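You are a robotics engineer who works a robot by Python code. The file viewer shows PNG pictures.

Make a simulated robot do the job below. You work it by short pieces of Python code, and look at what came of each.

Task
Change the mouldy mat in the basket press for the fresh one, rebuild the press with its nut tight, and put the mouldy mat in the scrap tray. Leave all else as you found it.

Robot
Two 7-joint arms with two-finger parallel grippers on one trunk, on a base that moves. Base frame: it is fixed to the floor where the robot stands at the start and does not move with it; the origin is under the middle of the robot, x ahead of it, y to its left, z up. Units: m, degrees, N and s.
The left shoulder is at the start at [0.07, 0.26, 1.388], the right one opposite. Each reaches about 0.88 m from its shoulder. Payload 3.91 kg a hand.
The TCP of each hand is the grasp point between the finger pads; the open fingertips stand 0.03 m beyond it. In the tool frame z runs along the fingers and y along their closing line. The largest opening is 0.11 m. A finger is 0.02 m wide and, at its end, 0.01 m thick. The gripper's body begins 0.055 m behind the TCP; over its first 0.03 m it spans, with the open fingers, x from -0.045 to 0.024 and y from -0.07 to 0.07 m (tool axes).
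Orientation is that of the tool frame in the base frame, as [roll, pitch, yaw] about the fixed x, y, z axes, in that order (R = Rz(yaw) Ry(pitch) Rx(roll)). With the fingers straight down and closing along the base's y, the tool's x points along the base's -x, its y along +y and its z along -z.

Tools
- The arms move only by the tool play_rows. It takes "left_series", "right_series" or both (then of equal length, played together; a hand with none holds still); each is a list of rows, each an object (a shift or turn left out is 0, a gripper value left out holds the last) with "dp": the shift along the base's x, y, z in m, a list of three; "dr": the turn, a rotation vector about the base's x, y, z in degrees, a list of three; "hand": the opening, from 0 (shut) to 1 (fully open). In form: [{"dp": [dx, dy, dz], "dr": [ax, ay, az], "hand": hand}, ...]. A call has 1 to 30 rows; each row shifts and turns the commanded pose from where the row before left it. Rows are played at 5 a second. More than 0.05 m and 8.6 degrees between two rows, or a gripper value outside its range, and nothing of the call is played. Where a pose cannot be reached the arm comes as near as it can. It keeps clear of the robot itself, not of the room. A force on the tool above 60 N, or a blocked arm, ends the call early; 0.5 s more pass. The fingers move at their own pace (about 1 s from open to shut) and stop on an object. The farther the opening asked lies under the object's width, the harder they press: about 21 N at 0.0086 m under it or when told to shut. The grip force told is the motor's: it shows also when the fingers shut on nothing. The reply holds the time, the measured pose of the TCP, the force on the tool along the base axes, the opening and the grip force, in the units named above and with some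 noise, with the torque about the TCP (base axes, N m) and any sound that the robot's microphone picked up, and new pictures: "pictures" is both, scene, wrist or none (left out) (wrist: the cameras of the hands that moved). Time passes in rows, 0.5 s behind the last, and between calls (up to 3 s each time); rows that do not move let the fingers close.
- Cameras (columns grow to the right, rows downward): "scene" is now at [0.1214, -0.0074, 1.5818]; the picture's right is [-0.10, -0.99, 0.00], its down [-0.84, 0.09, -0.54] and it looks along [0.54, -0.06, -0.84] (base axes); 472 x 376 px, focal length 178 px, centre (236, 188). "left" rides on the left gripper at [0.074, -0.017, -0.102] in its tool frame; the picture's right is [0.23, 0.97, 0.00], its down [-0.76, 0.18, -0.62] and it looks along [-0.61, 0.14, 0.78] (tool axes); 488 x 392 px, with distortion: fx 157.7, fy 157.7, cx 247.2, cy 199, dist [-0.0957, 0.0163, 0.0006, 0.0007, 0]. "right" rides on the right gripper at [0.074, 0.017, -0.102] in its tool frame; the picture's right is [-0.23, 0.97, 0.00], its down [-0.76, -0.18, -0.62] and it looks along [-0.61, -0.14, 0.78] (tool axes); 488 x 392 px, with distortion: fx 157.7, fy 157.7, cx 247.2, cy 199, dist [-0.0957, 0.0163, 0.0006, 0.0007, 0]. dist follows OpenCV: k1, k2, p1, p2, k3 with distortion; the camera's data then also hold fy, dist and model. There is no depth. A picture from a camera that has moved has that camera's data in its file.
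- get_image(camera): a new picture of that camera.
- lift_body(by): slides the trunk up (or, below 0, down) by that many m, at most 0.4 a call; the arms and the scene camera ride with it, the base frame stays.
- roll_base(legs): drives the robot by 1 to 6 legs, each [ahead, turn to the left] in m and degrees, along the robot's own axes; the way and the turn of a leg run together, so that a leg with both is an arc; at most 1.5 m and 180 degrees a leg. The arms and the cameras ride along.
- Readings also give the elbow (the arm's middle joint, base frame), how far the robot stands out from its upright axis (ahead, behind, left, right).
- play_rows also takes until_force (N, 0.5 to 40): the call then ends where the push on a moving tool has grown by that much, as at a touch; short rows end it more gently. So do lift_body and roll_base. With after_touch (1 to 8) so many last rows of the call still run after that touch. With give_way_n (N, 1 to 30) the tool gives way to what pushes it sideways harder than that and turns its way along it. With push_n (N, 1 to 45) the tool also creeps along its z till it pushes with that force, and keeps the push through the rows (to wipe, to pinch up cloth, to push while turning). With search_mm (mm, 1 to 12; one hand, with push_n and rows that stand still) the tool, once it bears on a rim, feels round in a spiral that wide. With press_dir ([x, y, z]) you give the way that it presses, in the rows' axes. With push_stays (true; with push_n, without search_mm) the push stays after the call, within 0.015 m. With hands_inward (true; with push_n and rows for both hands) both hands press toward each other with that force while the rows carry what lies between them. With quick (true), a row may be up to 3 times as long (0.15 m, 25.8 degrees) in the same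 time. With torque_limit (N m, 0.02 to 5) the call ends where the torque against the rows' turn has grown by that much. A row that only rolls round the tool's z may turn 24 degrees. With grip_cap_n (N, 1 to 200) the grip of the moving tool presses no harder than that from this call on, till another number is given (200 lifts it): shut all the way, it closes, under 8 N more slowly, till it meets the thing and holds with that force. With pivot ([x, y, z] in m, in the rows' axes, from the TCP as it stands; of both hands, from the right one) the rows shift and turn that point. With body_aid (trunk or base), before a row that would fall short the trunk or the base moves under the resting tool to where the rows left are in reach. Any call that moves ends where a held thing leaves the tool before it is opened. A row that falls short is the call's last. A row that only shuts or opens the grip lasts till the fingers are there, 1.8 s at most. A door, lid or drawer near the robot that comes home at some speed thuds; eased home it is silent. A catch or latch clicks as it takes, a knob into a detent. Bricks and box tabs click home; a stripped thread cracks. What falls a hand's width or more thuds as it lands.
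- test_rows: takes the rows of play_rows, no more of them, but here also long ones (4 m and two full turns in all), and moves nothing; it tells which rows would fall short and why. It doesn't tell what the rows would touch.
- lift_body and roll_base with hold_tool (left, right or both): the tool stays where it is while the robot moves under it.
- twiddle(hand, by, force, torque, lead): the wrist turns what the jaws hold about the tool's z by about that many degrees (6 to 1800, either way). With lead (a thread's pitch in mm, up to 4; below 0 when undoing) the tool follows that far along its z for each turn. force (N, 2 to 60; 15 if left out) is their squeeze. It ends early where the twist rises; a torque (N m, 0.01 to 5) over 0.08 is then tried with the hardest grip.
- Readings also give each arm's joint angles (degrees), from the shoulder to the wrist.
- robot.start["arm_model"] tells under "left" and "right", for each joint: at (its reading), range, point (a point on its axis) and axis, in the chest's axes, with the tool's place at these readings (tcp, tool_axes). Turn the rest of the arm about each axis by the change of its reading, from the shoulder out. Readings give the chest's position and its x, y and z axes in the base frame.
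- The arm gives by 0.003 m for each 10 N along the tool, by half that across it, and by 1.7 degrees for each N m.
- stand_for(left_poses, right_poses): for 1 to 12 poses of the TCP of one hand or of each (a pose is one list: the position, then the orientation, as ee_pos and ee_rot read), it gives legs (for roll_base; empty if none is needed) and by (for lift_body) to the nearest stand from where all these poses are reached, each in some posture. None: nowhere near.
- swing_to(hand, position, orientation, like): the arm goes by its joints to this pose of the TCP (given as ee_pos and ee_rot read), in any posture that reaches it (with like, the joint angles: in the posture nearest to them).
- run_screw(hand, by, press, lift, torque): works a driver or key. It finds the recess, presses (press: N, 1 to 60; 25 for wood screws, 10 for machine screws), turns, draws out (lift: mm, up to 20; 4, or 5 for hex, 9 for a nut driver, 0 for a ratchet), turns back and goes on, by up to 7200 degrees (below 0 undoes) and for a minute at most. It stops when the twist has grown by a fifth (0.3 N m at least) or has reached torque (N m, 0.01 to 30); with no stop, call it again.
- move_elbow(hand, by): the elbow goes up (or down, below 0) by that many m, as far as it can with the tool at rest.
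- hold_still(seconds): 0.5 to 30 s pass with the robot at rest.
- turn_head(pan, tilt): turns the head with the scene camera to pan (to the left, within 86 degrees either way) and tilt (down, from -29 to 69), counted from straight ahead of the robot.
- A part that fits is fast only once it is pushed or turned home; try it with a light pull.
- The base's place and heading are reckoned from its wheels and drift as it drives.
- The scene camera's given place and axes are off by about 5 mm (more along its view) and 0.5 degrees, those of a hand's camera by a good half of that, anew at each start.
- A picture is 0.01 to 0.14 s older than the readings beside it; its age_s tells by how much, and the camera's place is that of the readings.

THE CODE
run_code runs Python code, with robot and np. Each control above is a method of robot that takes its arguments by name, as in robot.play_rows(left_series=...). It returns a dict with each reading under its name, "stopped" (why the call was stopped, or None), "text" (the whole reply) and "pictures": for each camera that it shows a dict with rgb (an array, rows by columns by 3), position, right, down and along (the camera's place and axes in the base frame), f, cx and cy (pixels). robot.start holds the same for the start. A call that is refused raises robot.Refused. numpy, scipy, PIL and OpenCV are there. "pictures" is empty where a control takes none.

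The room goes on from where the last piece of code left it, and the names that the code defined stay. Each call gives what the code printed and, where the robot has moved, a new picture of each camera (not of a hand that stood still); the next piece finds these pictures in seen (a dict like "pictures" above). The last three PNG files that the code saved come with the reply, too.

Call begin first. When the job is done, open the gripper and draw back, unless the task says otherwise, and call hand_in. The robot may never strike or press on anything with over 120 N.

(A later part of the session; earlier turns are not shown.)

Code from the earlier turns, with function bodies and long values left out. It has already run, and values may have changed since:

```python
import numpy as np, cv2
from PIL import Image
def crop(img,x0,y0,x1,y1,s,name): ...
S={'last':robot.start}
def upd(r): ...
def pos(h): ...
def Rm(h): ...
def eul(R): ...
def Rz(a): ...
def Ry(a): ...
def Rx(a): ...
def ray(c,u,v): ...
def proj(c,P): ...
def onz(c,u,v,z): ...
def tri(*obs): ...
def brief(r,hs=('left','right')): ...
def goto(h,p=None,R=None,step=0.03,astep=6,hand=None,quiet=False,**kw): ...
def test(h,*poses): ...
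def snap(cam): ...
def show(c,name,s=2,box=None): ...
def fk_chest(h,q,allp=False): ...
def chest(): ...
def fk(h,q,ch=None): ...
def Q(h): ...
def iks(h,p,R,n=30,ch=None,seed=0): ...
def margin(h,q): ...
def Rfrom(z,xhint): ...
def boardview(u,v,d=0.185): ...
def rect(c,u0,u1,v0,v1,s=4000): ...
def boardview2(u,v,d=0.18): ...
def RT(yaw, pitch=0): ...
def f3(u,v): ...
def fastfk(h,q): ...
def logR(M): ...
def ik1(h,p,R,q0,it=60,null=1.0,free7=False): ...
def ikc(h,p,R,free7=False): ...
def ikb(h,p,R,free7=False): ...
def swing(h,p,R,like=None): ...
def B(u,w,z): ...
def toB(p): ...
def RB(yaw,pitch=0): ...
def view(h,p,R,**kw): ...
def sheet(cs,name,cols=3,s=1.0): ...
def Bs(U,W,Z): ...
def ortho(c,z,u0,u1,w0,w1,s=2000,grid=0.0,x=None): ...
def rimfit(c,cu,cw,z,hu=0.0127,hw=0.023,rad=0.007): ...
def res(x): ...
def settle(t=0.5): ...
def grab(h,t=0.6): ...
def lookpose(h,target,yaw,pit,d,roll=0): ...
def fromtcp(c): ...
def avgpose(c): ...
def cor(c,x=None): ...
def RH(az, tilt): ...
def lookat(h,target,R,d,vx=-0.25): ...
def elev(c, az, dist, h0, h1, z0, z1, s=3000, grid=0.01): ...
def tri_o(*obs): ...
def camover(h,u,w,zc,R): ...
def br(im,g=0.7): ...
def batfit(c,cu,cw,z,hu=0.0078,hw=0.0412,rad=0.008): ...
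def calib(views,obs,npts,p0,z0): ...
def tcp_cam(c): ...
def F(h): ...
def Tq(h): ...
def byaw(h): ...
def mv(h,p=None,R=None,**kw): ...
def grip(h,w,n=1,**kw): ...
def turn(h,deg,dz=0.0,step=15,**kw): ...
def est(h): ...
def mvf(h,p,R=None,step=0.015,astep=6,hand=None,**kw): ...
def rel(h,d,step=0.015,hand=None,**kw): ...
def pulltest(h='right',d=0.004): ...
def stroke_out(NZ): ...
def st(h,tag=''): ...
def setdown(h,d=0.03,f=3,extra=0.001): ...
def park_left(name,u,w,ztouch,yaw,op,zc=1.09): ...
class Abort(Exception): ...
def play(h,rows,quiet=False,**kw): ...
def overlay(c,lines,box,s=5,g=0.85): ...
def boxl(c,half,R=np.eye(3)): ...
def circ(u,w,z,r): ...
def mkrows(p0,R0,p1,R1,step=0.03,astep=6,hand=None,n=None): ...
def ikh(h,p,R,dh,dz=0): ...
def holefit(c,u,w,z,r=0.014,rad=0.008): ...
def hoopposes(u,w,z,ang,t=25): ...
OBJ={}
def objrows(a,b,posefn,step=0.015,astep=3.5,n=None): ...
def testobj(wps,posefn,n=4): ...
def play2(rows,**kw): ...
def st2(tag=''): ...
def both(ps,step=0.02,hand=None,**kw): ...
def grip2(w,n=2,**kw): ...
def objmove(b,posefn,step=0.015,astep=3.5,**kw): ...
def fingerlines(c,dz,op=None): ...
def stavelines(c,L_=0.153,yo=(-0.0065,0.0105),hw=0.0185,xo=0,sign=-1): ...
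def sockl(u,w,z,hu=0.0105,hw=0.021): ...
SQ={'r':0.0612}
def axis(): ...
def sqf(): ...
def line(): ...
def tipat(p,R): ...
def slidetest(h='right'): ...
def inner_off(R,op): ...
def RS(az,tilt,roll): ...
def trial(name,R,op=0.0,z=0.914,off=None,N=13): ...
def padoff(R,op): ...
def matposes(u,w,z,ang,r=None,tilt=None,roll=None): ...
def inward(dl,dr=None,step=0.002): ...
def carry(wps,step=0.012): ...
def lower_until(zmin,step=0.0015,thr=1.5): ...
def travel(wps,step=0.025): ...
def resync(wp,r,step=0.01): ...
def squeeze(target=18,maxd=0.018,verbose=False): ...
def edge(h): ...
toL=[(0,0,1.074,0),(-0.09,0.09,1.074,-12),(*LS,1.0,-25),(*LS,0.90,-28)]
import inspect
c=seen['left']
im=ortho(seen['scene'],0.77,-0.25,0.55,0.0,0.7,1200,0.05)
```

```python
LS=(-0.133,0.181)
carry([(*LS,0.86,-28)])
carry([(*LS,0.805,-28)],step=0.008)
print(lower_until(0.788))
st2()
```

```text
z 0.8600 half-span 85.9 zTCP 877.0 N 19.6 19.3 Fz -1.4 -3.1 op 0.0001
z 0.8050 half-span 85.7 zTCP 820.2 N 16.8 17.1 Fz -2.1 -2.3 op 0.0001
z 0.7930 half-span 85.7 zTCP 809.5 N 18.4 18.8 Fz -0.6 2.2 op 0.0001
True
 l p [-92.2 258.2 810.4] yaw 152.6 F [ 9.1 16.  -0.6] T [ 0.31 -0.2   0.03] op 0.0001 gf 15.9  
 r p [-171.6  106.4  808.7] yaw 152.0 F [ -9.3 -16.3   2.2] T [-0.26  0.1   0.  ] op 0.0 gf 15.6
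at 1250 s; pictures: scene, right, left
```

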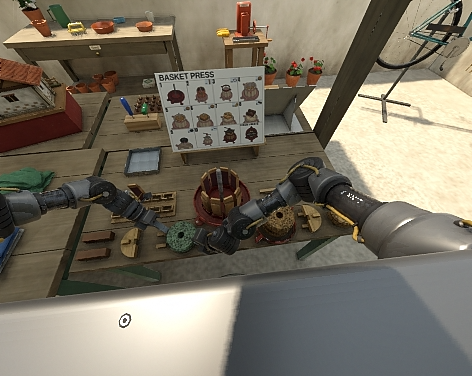

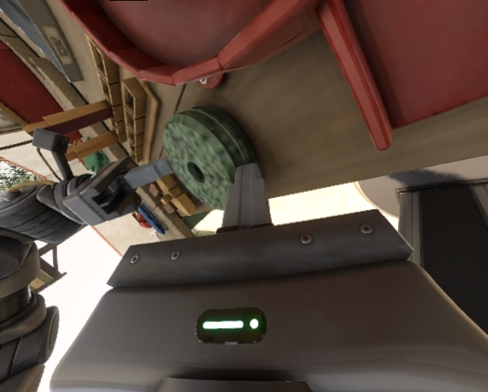

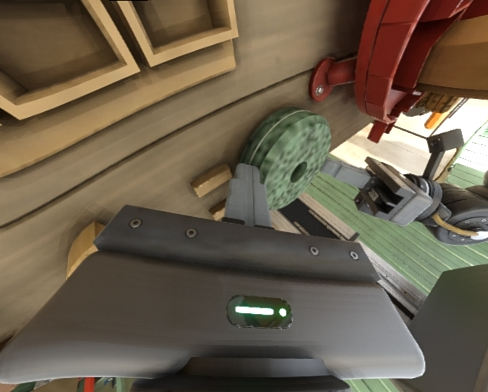

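```python
inward(-0.011,step=0.003); inward(-0.008,step=0.004)
st2()
print(SQ)
travel([(*LS,0.86,-28)],step=0.012)
travel([(*LS,0.93,-28)])
st2()
```

```text
l p [-89.  267.9 810. ] yaw 152.3 F [-0.3 -0.1  0.7] T [-0.    0.03  0.08] op 0.0001 gf 16.4  
 r p [-176.5   94.9  809.7] yaw 151.9 F [ 0.   0.1 -0.3] T [-0.03 -0.01  0.01] op 0.0 gf 16.0  
{'r': np.float64(0.0699223164645357)}
 l p [-89.5 269.3 947.8] yaw 152.4 F [ 0.6 -0.  -0.3] T [ 0.    0.   -0.02] op 0.0001 gf 16.1  
 r p [-177.4   94.4  946.5] yaw 151.9 F [ 0.4 -0.1 -0.5] T [ 0.01 -0.02  0.  ] op 0.0 gf 16.3
at 1256 s; pictures: scene, right, left
```

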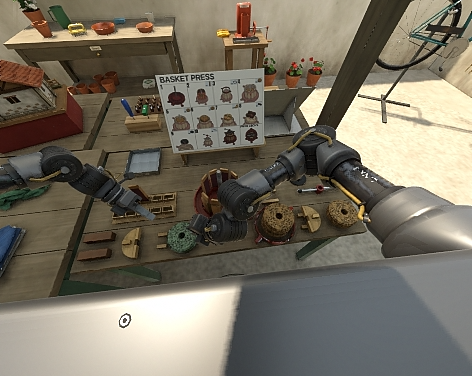

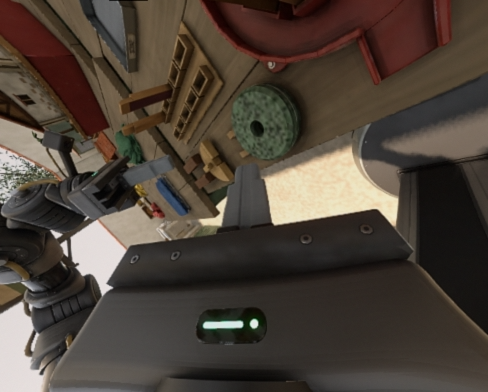

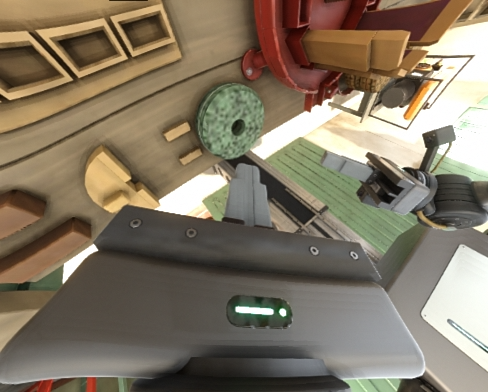

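```python
travel([(*LS,1.05,-28)])
pA=matposes(-0.127,-0.26,1.05,0,r=0.095)['right']
Rmid=RS(90,38,0)
test('right',pA,(B(-0.127,-0.42,1.05),RS(90,38,-45)),(B(-0.127,-0.45,1.05),Rmid),(B(-0.11,-0.50,0.98),RB(90)))
print(S['last']['right_joint angles'],S['last']['left_joint angles'])
```

```text
every row is in reach
[91.1, -5.9, -100.0, 130.5, -66.6, -41.3, 65.7] [84.4, 59.8, -89.7, 112.0, -68.5, 29.4, -59.4]
at 1258 s; pictures: scene, right, left
```

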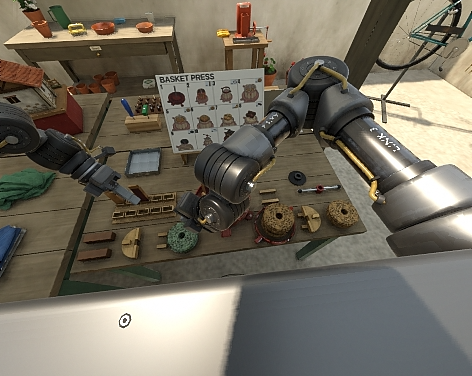

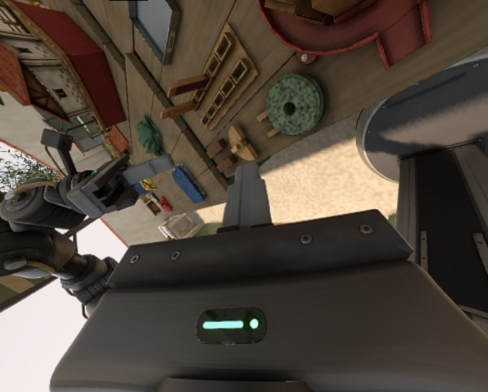

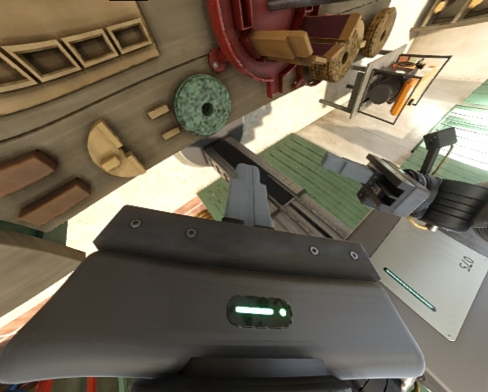

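```python
mv('right',*pA,step=0.03)
mv('right',B(-0.127,-0.42,1.05),RS(90,38,-45),step=0.03)
mv('right',B(-0.127,-0.45,1.05),Rmid,step=0.03)
mv('right',B(-0.095,-0.515,0.96),RB(90),step=0.03,hand=0.0615/0.11)
st('right')
mv('right',B(-0.095,-0.515,0.88),RB(90),step=0.02)
c=grab('right'); st('right')
print(holefit(c,-0.131,-0.514,0.8195))
Image.fromarray(ortho(c,0.8195,-0.22,-0.02,-0.62,-0.42,3500,0.02)).save('o1.png')
```

```text
r p [ -96.4 -516.2  960.5] yaw 89.9 F [1.2 0.6 0.4] T [-0.01 -0.01 -0.03] op 0.0617 gf 0.1  
 r p [ -95.6 -513.1  881.3] yaw 90.0 F [0.3 1.2 0.9] T [0.   0.01 0.03] op 0.0617 gf 0.0  
(array([-0.1308, -0.5146]), np.float64(33.9))
at 1271 s; pictures: scene, right, o1.png
```

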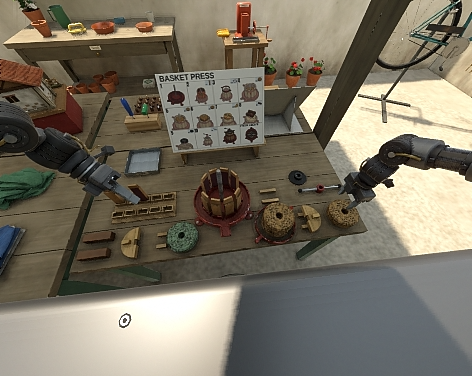

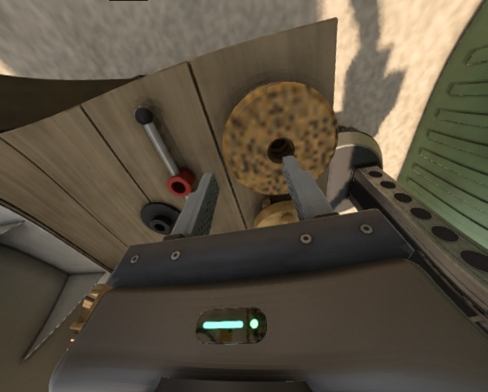

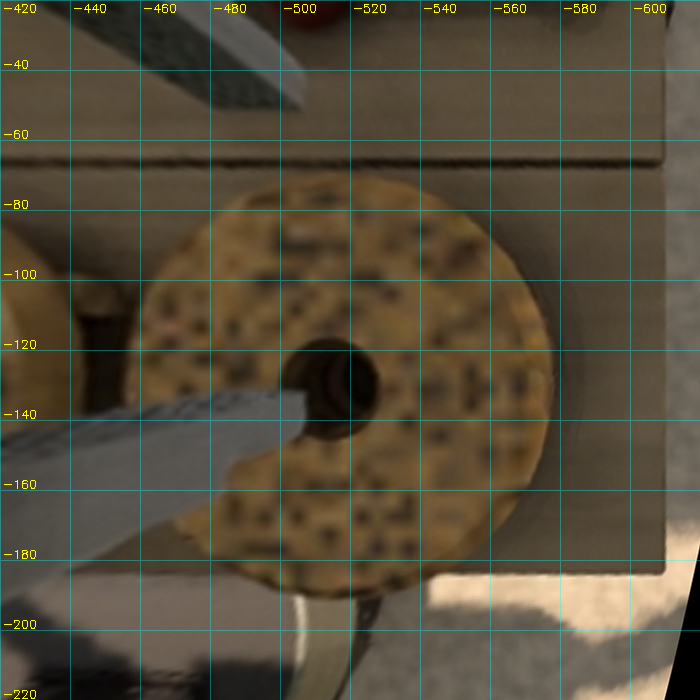

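```python
mv('right',B(-0.0951,-0.5146,0.858),RB(90),step=0.01); settle(0.6); st('right')
r=rel('right',[0,0,0.825-0.858],step=0.004,until_force=5); print(r['stopped']); st('right')
```

```text
r p [ -95.8 -515.4  857.4] yaw 90.2 F [ 1.   1.  -0.2] T [-0.02 -0.01  0.01] op 0.0617 gf 0.1  
None
 r p [ -95.2 -514.1  824.1] yaw 90.2 F [-0.5 -0.6  0.1] T [-0.   -0.01  0.04] op 0.0617 gf 0.0
at 1275 s; pictures: scene, right
```

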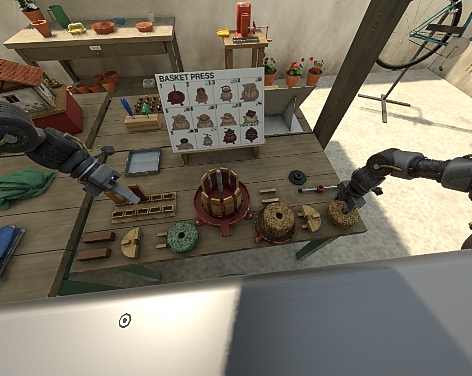

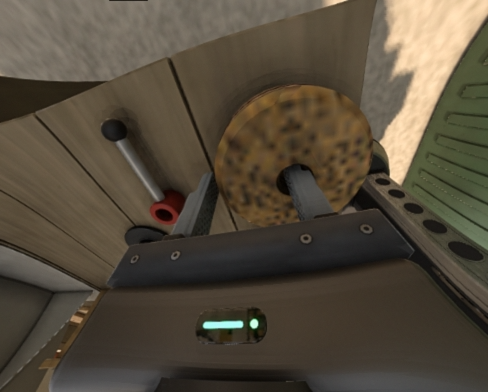

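```python
grip('right',0,3); st('right')
rel('right',[0,0,0.02],step=0.005); settle(0.5); st('right')
rel('right',[0,0,0.10],step=0.015); st('right')
c=grab('right')
```

```text
r p [ -94.5 -515.9  824.8] yaw 90.2 F [0.1 0.7 0.6] T [-0.07  0.14  0.01] op 0.0556 gf 21.1  
 r p [ -95.3 -515.6  843.8] yaw 90.1 F [-0.2 -0.5 -3.1] T [ 0.03 -0.1   0.01] op 0.0556 gf 20.5  
 r p [ -95.7 -515.5  943.8] yaw 90.0 F [-0.3  0.2 -4.2] T [ 0.02 -0.19  0.  ] op 0.0556 gf 21.1
at 1280 s; pictures: scene, right
```

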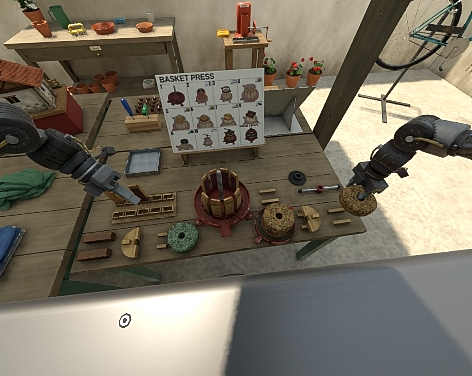

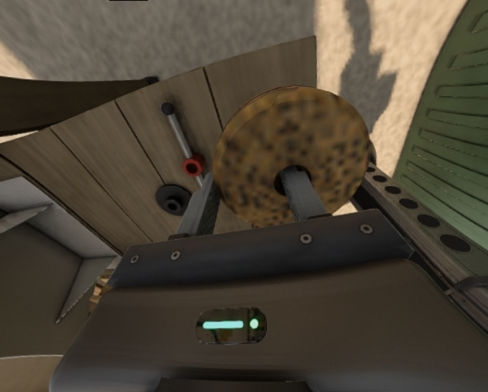

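```python
p=toB(c['tcp']); hf=holefit(c,p[0]-0.0357,p[1],p[2]-0.0055); print(hf, hf[0]-p[:2])
off=hf[0]-p[:2]
A_=np.array([-0.127,-0.218])
tgt=A_-np.array([-0.0365,0])
test('right',(B(*tgt,0.944),RB(90)),(B(*tgt,0.90),RB(90)))
mv('right',B(*tgt,0.944),RB(90),step=0.02)
mv('right',B(*tgt,0.918),RB(90),step=0.008); settle(0.6); st('right')
```

```text
(array([-0.1292, -0.5144]), np.float64(20.6)) [-0.0339  0.0012]
every row is in reach
 r p [ -88.6 -218.5  918.6] yaw 90.1 F [-0.5  0.2 -3.9] T [ 0.   -0.11 -0.02] op 0.0556 gf 20.9
at 1286 s; pictures: scene, right
```

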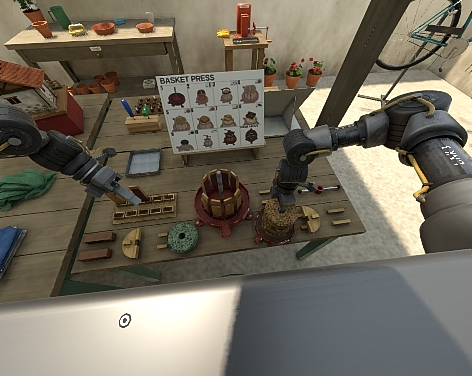

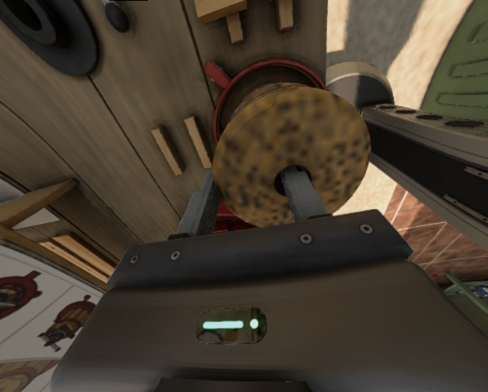

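```python
mv('right',B(-0.0925,-0.2185,0.914),RB(90),step=0.005); settle(0.6)
ok=setdown('right',0.02,f=4,extra=0.0005)
print(ok)
if ok:
    grip('right',0.0615,3); st('right')
    rel('right',[0,0,0.035],step=0.005); st('right')
    rel('right',[0,0,0.025],step=0.01)
    c=grab('right')
    hA=holefit(c,-0.127,-0.218,0.8995); print(hA)
    Image.fromarray(ortho(c,0.8995,-0.22,-0.02,-0.32,-0.12,3500,0.02)).save('o1.png')
```

```text
down r p [ -93.8 -218.5  904. ] yaw 90.0 F [ 0.1  0.4 -3.7] T [-0.02 -0.16 -0.01] op 0.0555 gf 21.1 TOUCH 
seat r p [ -94.9 -219.   905. ] yaw 90.0 F [ 0.3 -0.1 -3.4] T [ 0.01 -0.12 -0.02] op 0.0555 gf 20.7  
True
 r p [ -94.6 -218.9  904.8] yaw 90.0 F [ 0.1 -0.2 -0.3] T [ 0.01 -0.01 -0.04] op 0.0612 gf 0.0  
 r p [ -94.  -218.1  939.7] yaw 90.0 F [-0.2  0.6  0.7] T [-0.02 -0.01  0.01] op 0.0612 gf 0.2  
(array([-0.128 , -0.2174]), np.float64(34.2))
at 1295 s; pictures: scene, right, o1.png
```

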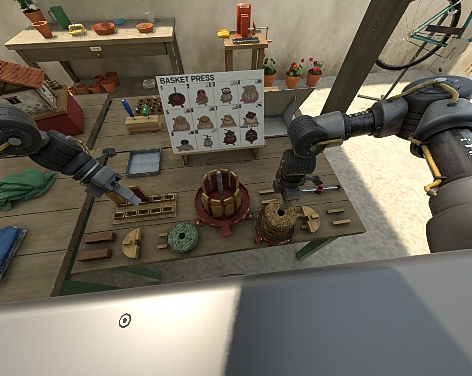

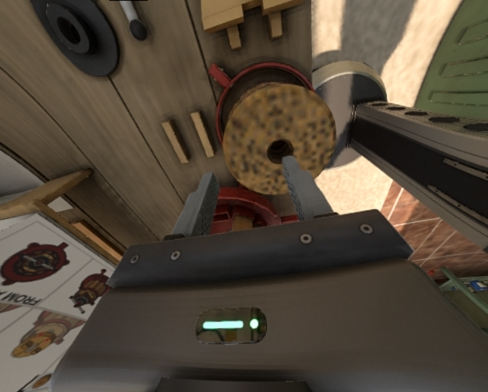

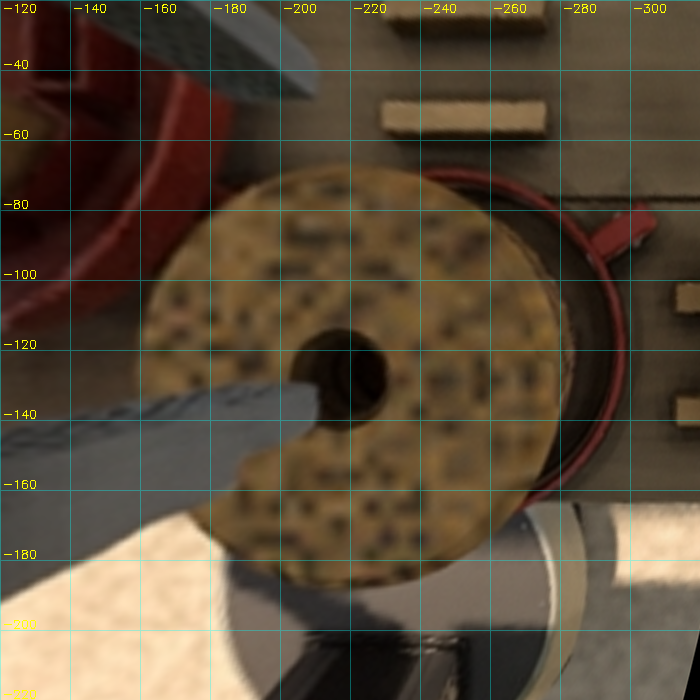

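```python
AF=(-0.128,-0.2174)
P=matposes(*AF,1.0,28,r=0.095)
rr=[(B(-0.094,-0.25,1.04),RB(90)),(B(-0.09,-0.36,1.04),RS(100,38,0)),(B(-0.08,-0.36,1.04),RS(110,38,-45)),P['right']]
test('right',*rr)
ll=[matposes(-0.09,0.0,1.07,0,r=0.095)['left'],matposes(-0.11,-0.14,1.07,16,r=0.095)['left'],P['left']]
test('left',*ll)
```

```text
every row is in reach
every row is in reach
at 1295 s; pictures: scene
```

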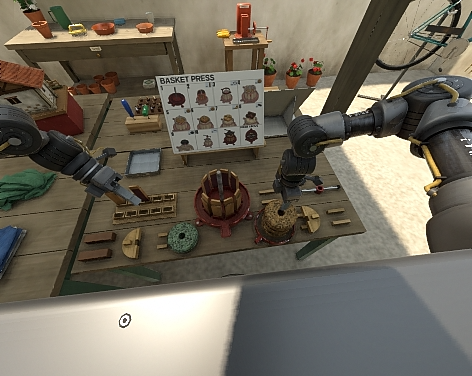

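```python
mv('right',*rr[0],step=0.03); mv('right',*rr[1],step=0.03,hand=0); 
for q in rr[2:]: mv('right',*q,step=0.03)
for q in ll: mv('left',*q,step=0.03)
st2()
print(S['last']['right_joint angles'],S['last']['left_joint angles'])
resync((*AF,1.0,28),0.095)
resync((*AF,0.93,28),0.095,0.015)
resync((*AF,0.8885,28),0.085,0.01)
st2()
```

```text
l p [-184.4 -111.3 1020.7] yaw -152.0 F [ 0.1  0.4 -0.2] T [0.03 0.02 0.01] op 0.0001 gf 16.5  
 r p [ -70.6 -325.4 1015.5] yaw -152.2 F [0.2 0.5 0.1] T [-0.01  0.    0.02] op 0.0 gf 15.5  
[98.9, 51.5, -124.8, 96.5, -50.7, 39.4, -71.8] [80.5, -6.0, -101.7, 126.3, -70.3, -49.4, 63.6]
 l p [-182.7 -120.8  906.4] yaw -152.1 F [ 0.4 -0.3 -0.4] T [-0.01 -0.01 -0.02] op 0.0001 gf 16.6  
 r p [ -76.  -314.8  907.3] yaw -152.1 F [ 1.   0.2 -0.7] T [ 0.02  0.03 -0.04] op 0.0 gf 16.1
at 1314 s; pictures: scene, right, left
```

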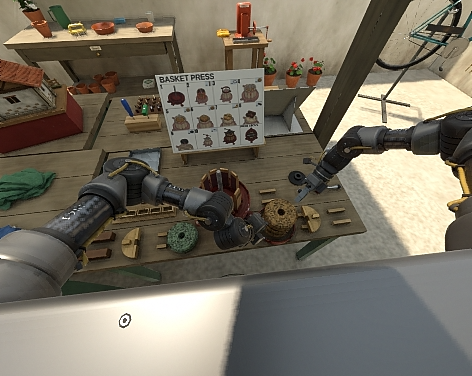

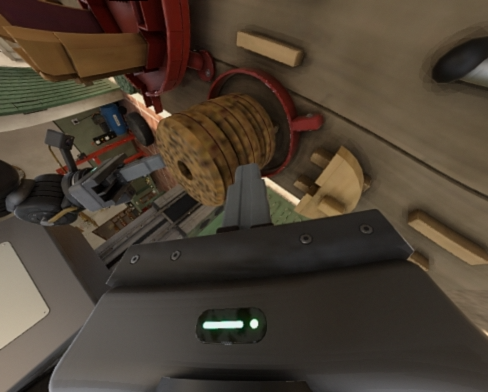

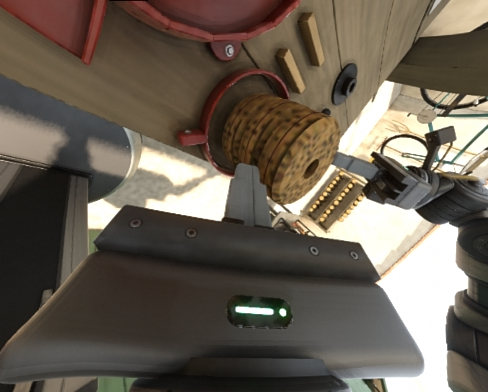

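```python
resync((*AF,0.8885,28),0.072,0.008)
inward(0.008,step=0.003); line()
squeeze(19,verbose=True); line()
objmove((*AF,0.8885+0.012,28),matposes,step=0.003); line()
cl=grab('left'); cr=grab('right',0)
```

```text
z 0.8885 half-span 91.0 zTCP 904.8 N 0.5 0.1 Fz 0.1 -0.3 op 0.0001
  sq 0 0.5 0.1
  sq 2.0 0.3 -0.1
  sq 4.0 1.2 1.3
  sq 6.0 5.0 5.4
  sq 8.0 7.9 7.6
  sq 10.0 13.9 13.8
  sq 12.0 17.0 17.6
  sq 12.7 18.4 19.0
z 0.8885 half-span 85.6 zTCP 905.1 N 18.4 19.0 Fz 5.2 -0.6 op 0.0001
z 0.9005 half-span 85.1 zTCP 915.9 N 18.8 18.3 Fz -2.4 -1.8 op 0.0001
at 1322 s; pictures: scene, right, left
```

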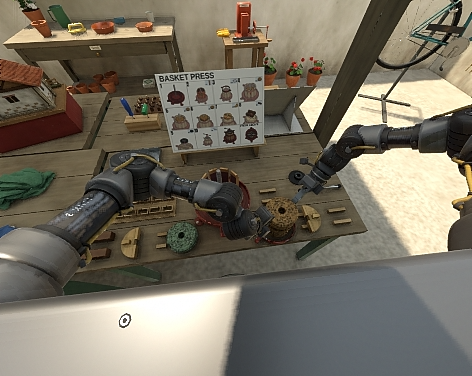

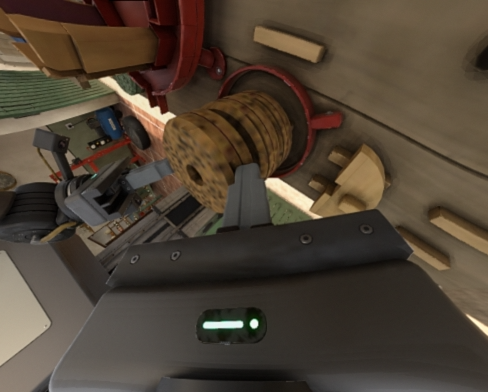

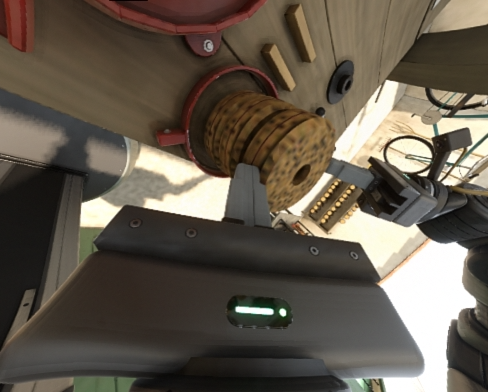

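```python
carry([(-0.127,-0.218,0.93,28),(-0.127,-0.218,1.0,25),(-0.09,-0.10,1.076,12),(0,0,1.076,0)])
cl=grab('left'); cr=grab('right',0); cs=snap('scene')
def matviews(zt,u=0,w=0):
    ims=[]
    for c in (cl,cr):
        print(holefit(c,u,w,zt))
        ims.append(ortho(c,zt,u-0.08,u+0.08,w-0.08,w+0.08,3000,0.02))
    Image.fromarray(np.hstack(ims)).save('o1.png')
matviews(1.076+0.008)
```

```text
z 0.9300 half-span 85.4 zTCP 945.9 N 20.0 18.8 Fz -1.9 -1.3 op 0.0001
z 1.0000 half-span 85.5 zTCP 1015.6 N 19.1 20.6 Fz -2.7 -2.1 op 0.0001
z 1.0760 half-span 84.4 zTCP 1091.2 N 21.6 22.0 Fz -1.8 -1.9 op 0.0001
z 1.0760 half-span 85.1 zTCP 1090.2 N 17.9 18.0 Fz -2.0 -2.1 op 0.0001
(array([-0.0028, -0.0034]), np.float64(38.8))
(array([-0.0032,  0.005 ]), np.float64(37.4))
at 1333 s; pictures: scene, right, left, o1.png
```

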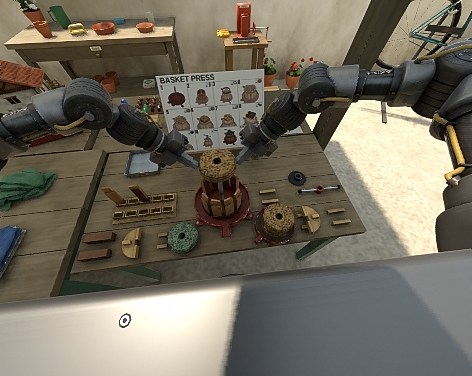

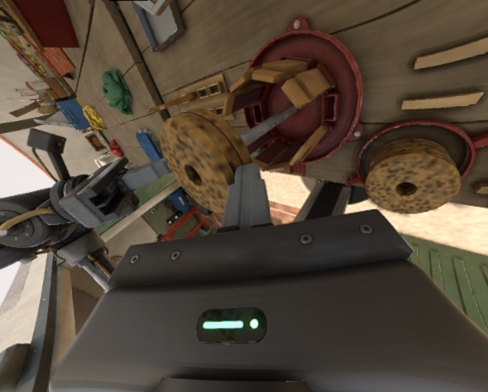

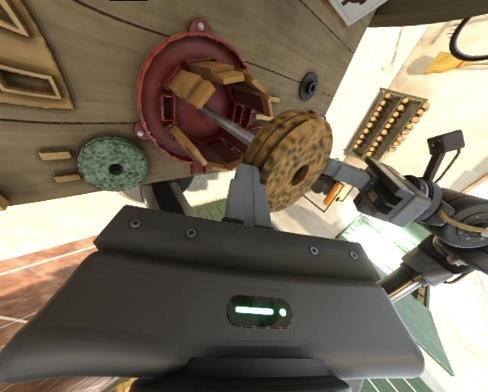

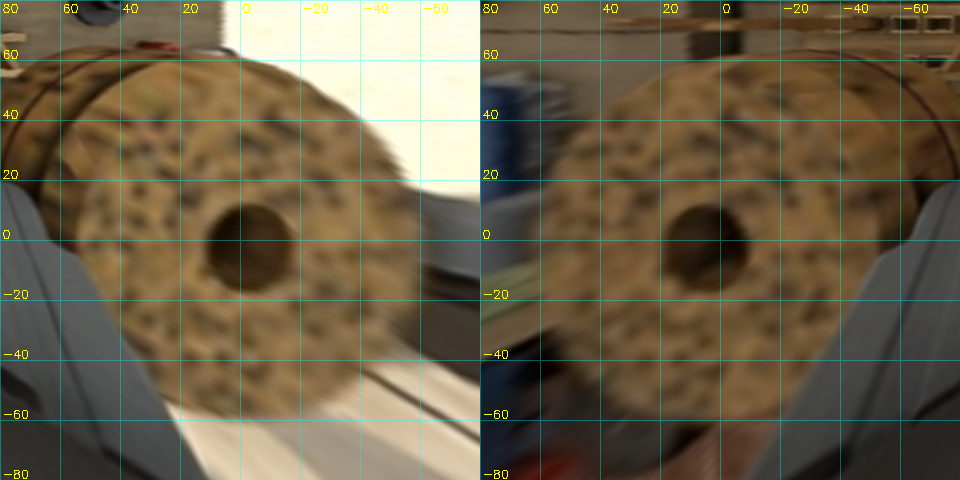

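```python
carry([(0.001,-0.0005,1.062,0)],step=0.005)
t=lower_until(1.044,step=0.003,thr=0.0); print('touch',t)
st2()
```

```text
z 1.0620 half-span 85.2 zTCP 1077.2 N 18.2 18.5 Fz -2.3 -1.8 op 0.0001
z 1.0410 half-span 85.1 zTCP 1055.6 N 17.9 19.2 Fz -1.8 -2.5 op 0.0001
touch False
 l p [   1.7   84.7 1056. ] yaw -179.8 F [-0.4 17.9 -1.8] T [ 0.4 -0.  -0.1] op 0.0001 gf 16.1  
 r p [   3.8  -85.4 1055.2] yaw 179.5 F [  0.1 -19.2  -2.5] T [-0.37 -0.04 -0.06] op 0.0 gf 15.5
at 1338 s; pictures: scene, right, left
```

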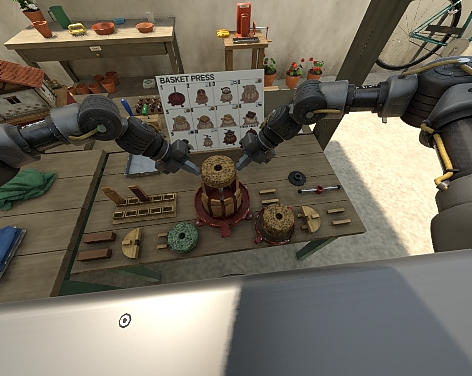

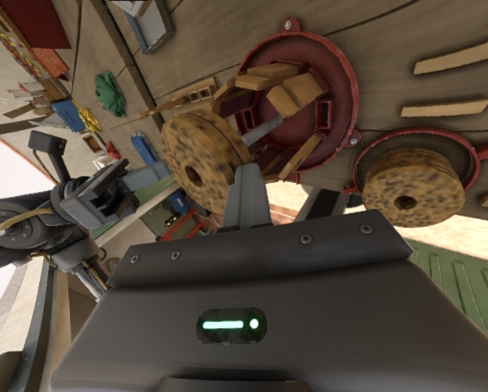

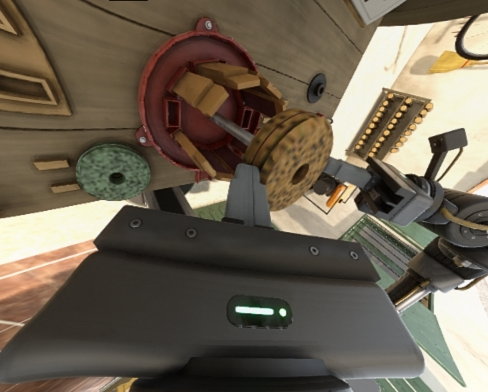

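```python
carry([(0.0,0.0,0.99,0)],step=0.008)
t=lower_until(0.965,step=0.004,thr=0.0); print('touch',t)
if not t:
    t=lower_until(0.90,step=0.008,thr=0.0); print('touch',t)
st2()
```

```text
z 0.9900 half-span 85.4 zTCP 1005.1 N 16.7 16.5 Fz -1.1 -1.8 op 0.0001
z 0.9620 half-span 84.6 zTCP 975.9 N 17.4 18.0 Fz -0.9 -1.6 op 0.0001
touch False
z 0.8980 half-span 84.9 zTCP 913.4 N 15.3 13.8 Fz -2.3 -2.1 op 0.0001
touch False
 l p [  0.   85.1 913.2] yaw -179.9 F [-1.1 15.3 -2.3] T [ 0.34 -0.02 -0.15] op 0.0001 gf 16.6  
 r p [  2.1 -84.7 913.7] yaw 179.6 F [  0.9 -13.8  -2.1] T [-0.31 -0.03 -0.03] op 0.0 gf 15.3
at 1350 s; pictures: scene, right, left
```

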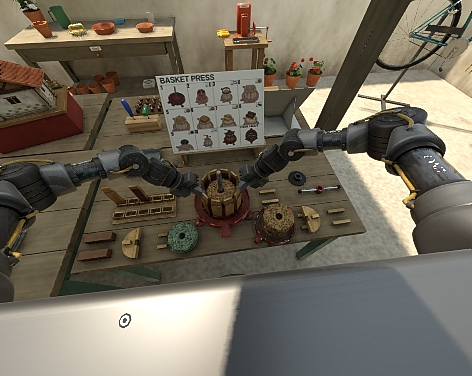

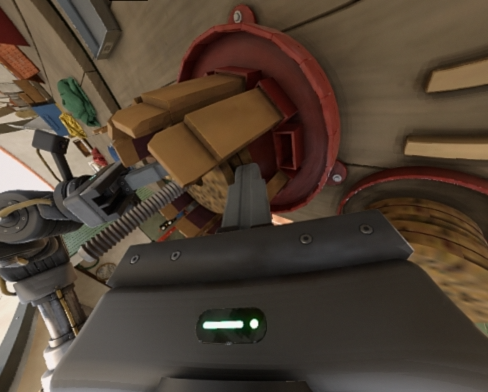

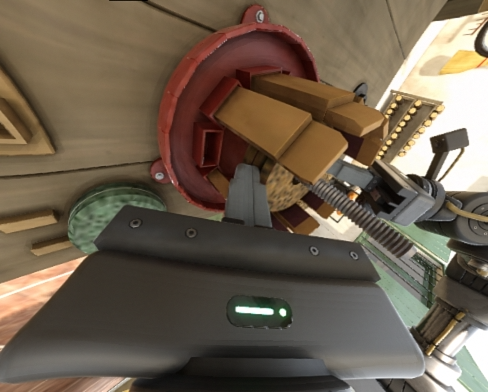

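```python
squeeze(18); 
t=lower_until(0.853,step=0.005,thr=0.0); print('touch',t)
if not t:
    t=lower_until(0.839,step=0.0015,thr=1.0); print('touch',t)
st2()
```

```text
z 0.8530 half-span 84.9 zTCP 866.8 N 18.4 17.0 Fz -1.9 -2.5 op 0.0001
touch False
z 0.8440 half-span 85.9 zTCP 861.5 N 18.3 17.5 Fz 1.1 6.5 op 0.0001
touch True
 l p [ -1.4  86.5 861.9] yaw -179.7 F [-0.1 18.3  1.1] T [ 0.3  -0.06 -0.07] op 0.0001 gf 16.1  
 r p [  0.9 -85.3 861.1] yaw 179.7 F [  0.4 -17.5   6.5] T [-0.26  0.08  0.01] op 0.0 gf 15.5
at 1360 s; pictures: scene, right, left
```

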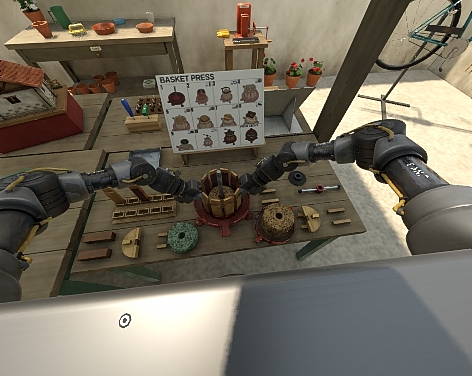

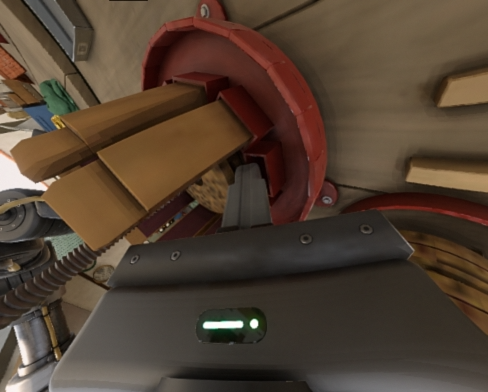

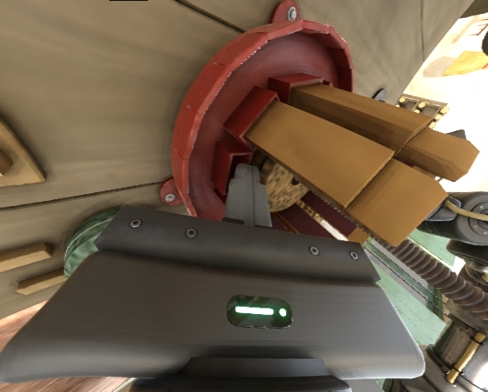

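```python
objmove((0,0,0.845,0),matposes); line()
inward(-0.009,step=0.002); line()
objmove((0,0,0.852,0),matposes,step=0.004); inward(-0.006,step=0.003); line()
objmove((0,0,0.90,0),matposes,step=0.01); line()
cl=grab('left'); cr=grab('right',0)
resync((0,0,0.93,0),0.085); line()
resync((0,0,1.0,0),0.085,0.02); line()
cl=grab('left'); cr=grab('right',0)
def mato(c,zt): 
    L=[circ(0,0,zt,0.0135),circ(0,0,zt,0.055),(circ(0,0,zt-0.02,0.0615),(255,0,255))]
    uv=proj(cor(c),B(0,0,zt)[None])[0]; x,y=int(uv[0]),int(uv[1])
    return overlay(c,L,(max(0,x-60),max(0,y-60),max(0,x-60)+120,max(0,y-60)+120),5,0.6)
Image.fromarray(np.hstack([mato(cl,0.85),mato(cr,0.85)])).save('o1.png')
```

```text
z 0.8450 half-span 85.9 zTCP 861.5 N 18.0 18.4 Fz -0.3 4.0 op 0.0001
z 0.8450 half-span 87.4 zTCP 860.5 N 3.8 3.0 Fz -1.7 -2.0 op 0.0001
z 0.8520 half-span 91.0 zTCP 868.0 N 0.1 0.5 Fz 0.8 -0.3 op 0.0001
z 0.9000 half-span 92.5 zTCP 916.7 N -0.9 -0.2 Fz -0.3 -0.8 op 0.0001
z 0.9300 half-span 111.8 zTCP 946.5 N 0.5 0.3 Fz 0.1 0.6 op 0.0001
z 1.0000 half-span 111.1 zTCP 1016.9 N -0.5 -0.4 Fz 0.5 0.2 op 0.0001
at 1370 s; pictures: scene, right, left, o1.png
```

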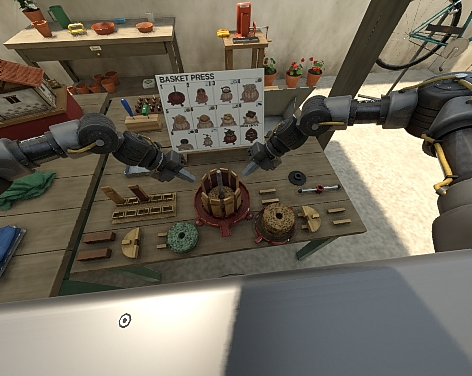

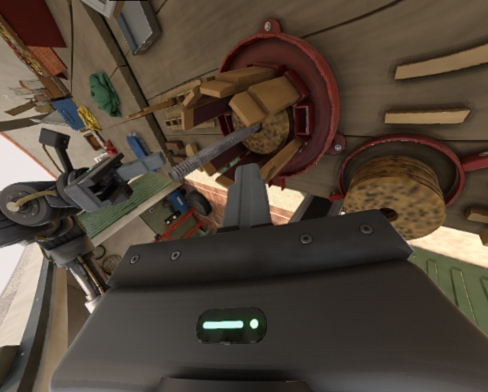

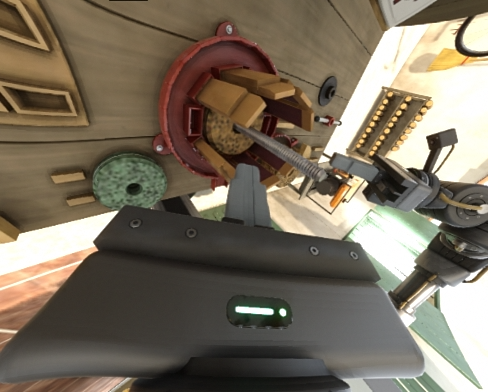

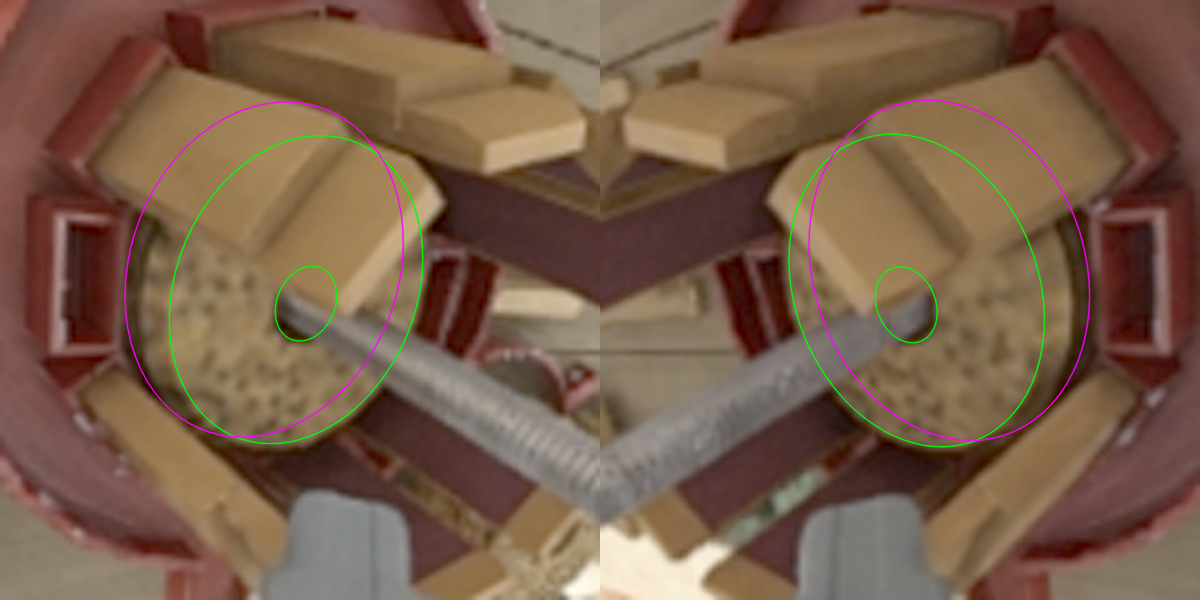

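```python
travel([(0,0,1.064,0),(-0.09,-0.10,1.064,12),(-0.127,-0.218,1.0,25),(-0.127,-0.218,0.91,28)])
cl=grab('left'); cr=grab('right',0)
matviews(0.8595,-0.127,-0.218)
```

```text
(array([-0.1266, -0.2202]), np.float64(39.9))
(array([-0.129, -0.218]), np.float64(35.1))
at 1378 s; pictures: scene, right, left, o1.png
```

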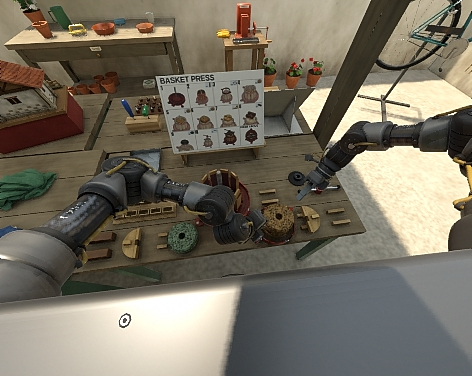

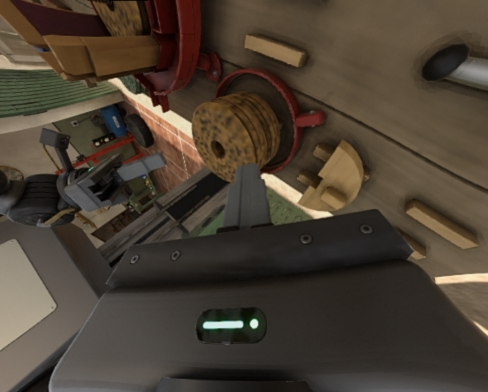

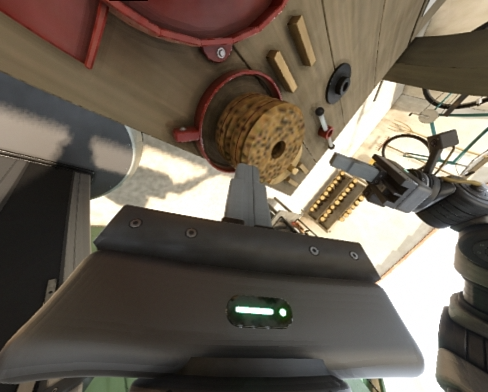

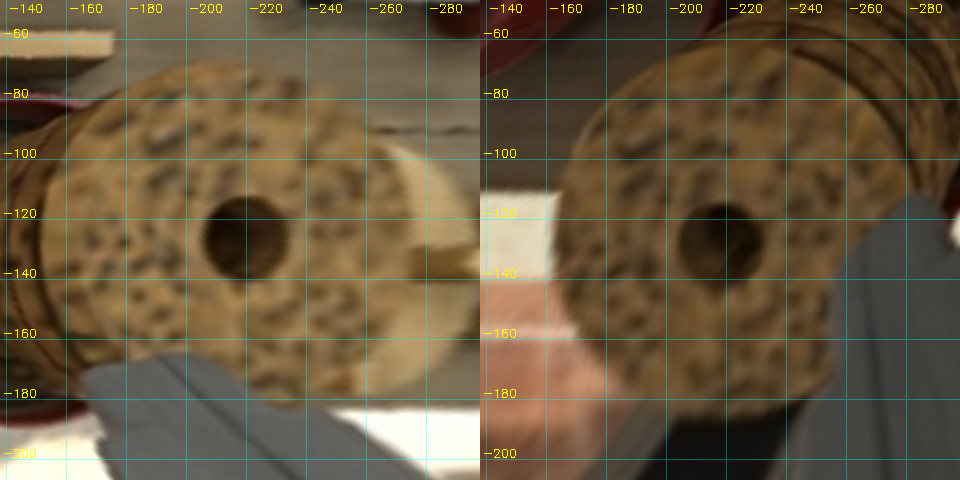

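```python
def takemat(A,z):
    resync((*A,z+0.02,28),0.085,0.015)
    resync((*A,z,28),0.080,0.008)
    resync((*A,z,28),0.072,0.008)
    inward(0.008,step=0.003); line()
    squeeze(19); line()
    objmove((*A,z+0.012,28),matposes,step=0.003); line()
takemat((-0.1273,-0.219),0.8455)
```

```text
z 0.8455 half-span 91.1 zTCP 863.7 N -0.8 0.3 Fz 0.7 0.6 op 0.0001
z 0.8455 half-span 86.2 zTCP 863.6 N 18.5 17.0 Fz 2.6 -0.1 op 0.0001
z 0.8575 half-span 86.3 zTCP 874.0 N 17.8 17.9 Fz -2.9 -2.1 op 0.0001
at 1389 s; pictures: scene, right, left
```

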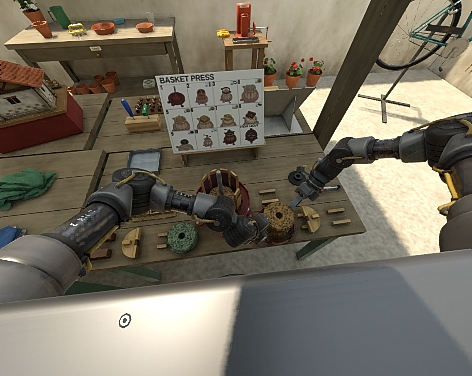

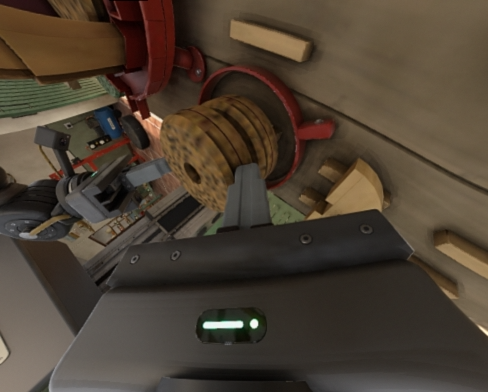

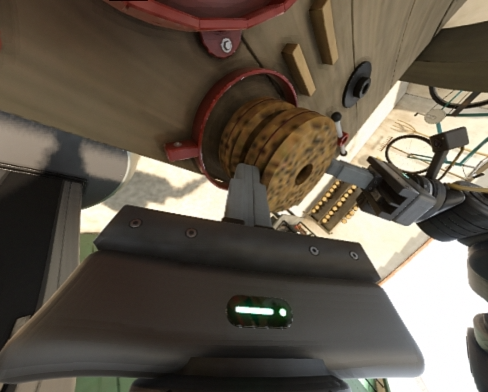

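```python
def tospindle():
    global cl,cr
    carry([(-0.127,-0.218,0.90,28),(-0.127,-0.218,1.0,25),(-0.09,-0.10,1.072,12),(0,0,1.072,0)])
    cl=grab('left'); cr=grab('right',0)
    zt=1.072+0.013
    a,_=holefit(cl,0,0,zt); b,_=holefit(cr,0,0,zt)
    Ps=[];Ds=[]
    for c,q in ((cl,a),(cr,b)):
        o=cor(c)['position']; d=B(*q,zt)-o; d/=np.linalg.norm(d); Ps.append(o); Ds.append(d)
    M=sum(np.eye(3)-np.outer(d,d) for d in Ds); v=sum((np.eye(3)-np.outer(d,d))@o for d,o in zip(Ds,Ps))
    h=toB(np.linalg.solve(M,v)); print('hole top',h)
    matviews(h[2]); return h
hh=tospindle()
```

```text
z 0.9000 half-span 85.4 zTCP 915.9 N 15.8 17.3 Fz -2.0 -2.1 op 0.0001
z 1.0000 half-span 84.4 zTCP 1016.3 N 19.2 19.2 Fz -2.3 -1.4 op 0.0001
z 1.0720 half-span 85.4 zTCP 1088.6 N 17.2 17.5 Fz -2.3 -2.1 op 0.0001
z 1.0720 half-span 85.7 zTCP 1087.9 N 17.3 16.6 Fz -3.0 -1.7 op 0.0001
hole top [-0.0004  0.0014  1.0857]
(array([0.0004, 0.0024]), np.float64(39.9))
(array([-0.0012,  0.0024]), np.float64(38.9))
at 1400 s; pictures: scene, right, left, o1.png
```

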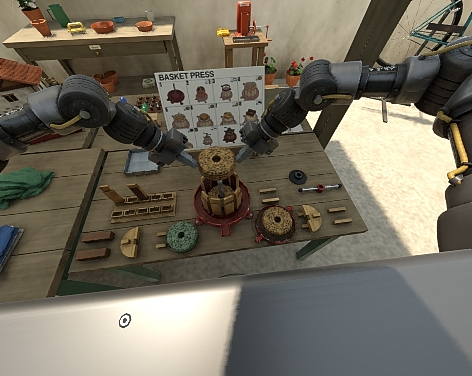

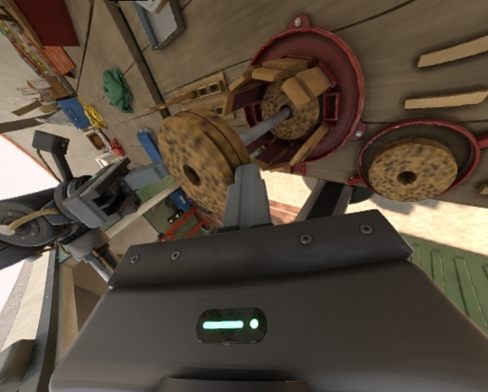

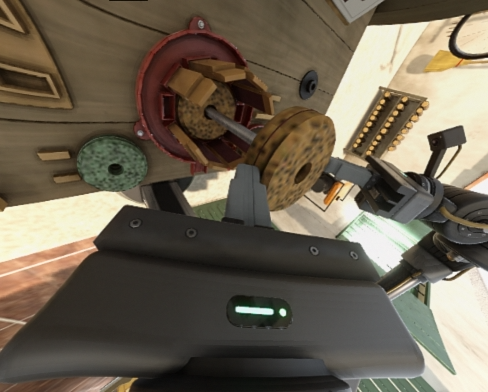

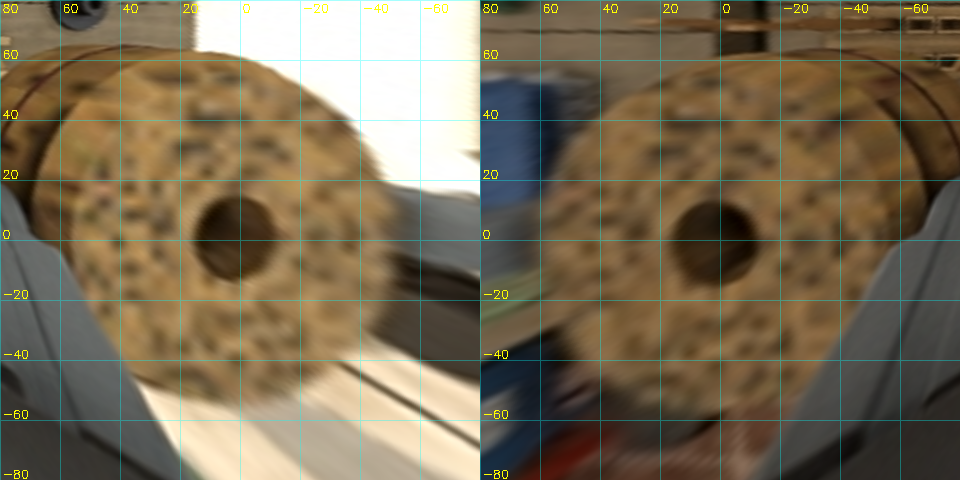

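```python
def thread(hh,zfloor):
    off=hh[2]-0.04-1.072
    carry([(-hh[0]*0.8,-hh[1]*0.8,1.027-off+0.005,0)],step=0.005)
    if lower_until(1.027-off-0.012,step=0.003,thr=0.0): print('early touch at spindle'); return False
    carry([(-hh[0]*0.5,-hh[1]*0.5,0.95-off+0.009,0)],step=0.008)
    if lower_until(0.95-off-0.012,step=0.004,thr=0.0): print('early touch at staves'); return False
    squeeze(18)
    if OBJ['p'][2]>zfloor-off+0.016:
        if lower_until(zfloor-off+0.016,step=0.007,thr=0.0): print('early touch'); return False
    squeeze(18)
    t=lower_until(zfloor-off-0.004,step=0.0015,thr=0.5); print('touch',t,'bottom',OBJ['p'][2]+off); return t
t=thread(hh,0.85)
```

```text
z 1.0583 half-span 85.9 zTCP 1075.3 N 17.2 16.7 Fz -1.4 -1.7 op 0.0001
z 1.0403 half-span 85.1 zTCP 1055.8 N 18.1 18.6 Fz -1.4 -2.1 op 0.0001
z 0.9853 half-span 85.6 zTCP 1001.0 N 16.2 16.1 Fz -0.5 -2.1 op 0.0001
z 0.9613 half-span 85.5 zTCP 977.2 N 15.5 16.0 Fz -1.4 -2.0 op 0.0001
z 0.8913 half-span 85.7 zTCP 906.3 N 17.5 18.2 Fz -1.7 -2.1 op 0.0001
z 0.8763 half-span 85.4 zTCP 893.6 N 21.7 19.3 Fz 1.0 5.1 op 0.0001
touch True bottom 0.8500000000000004
at 1424 s; pictures: scene, right, left
```

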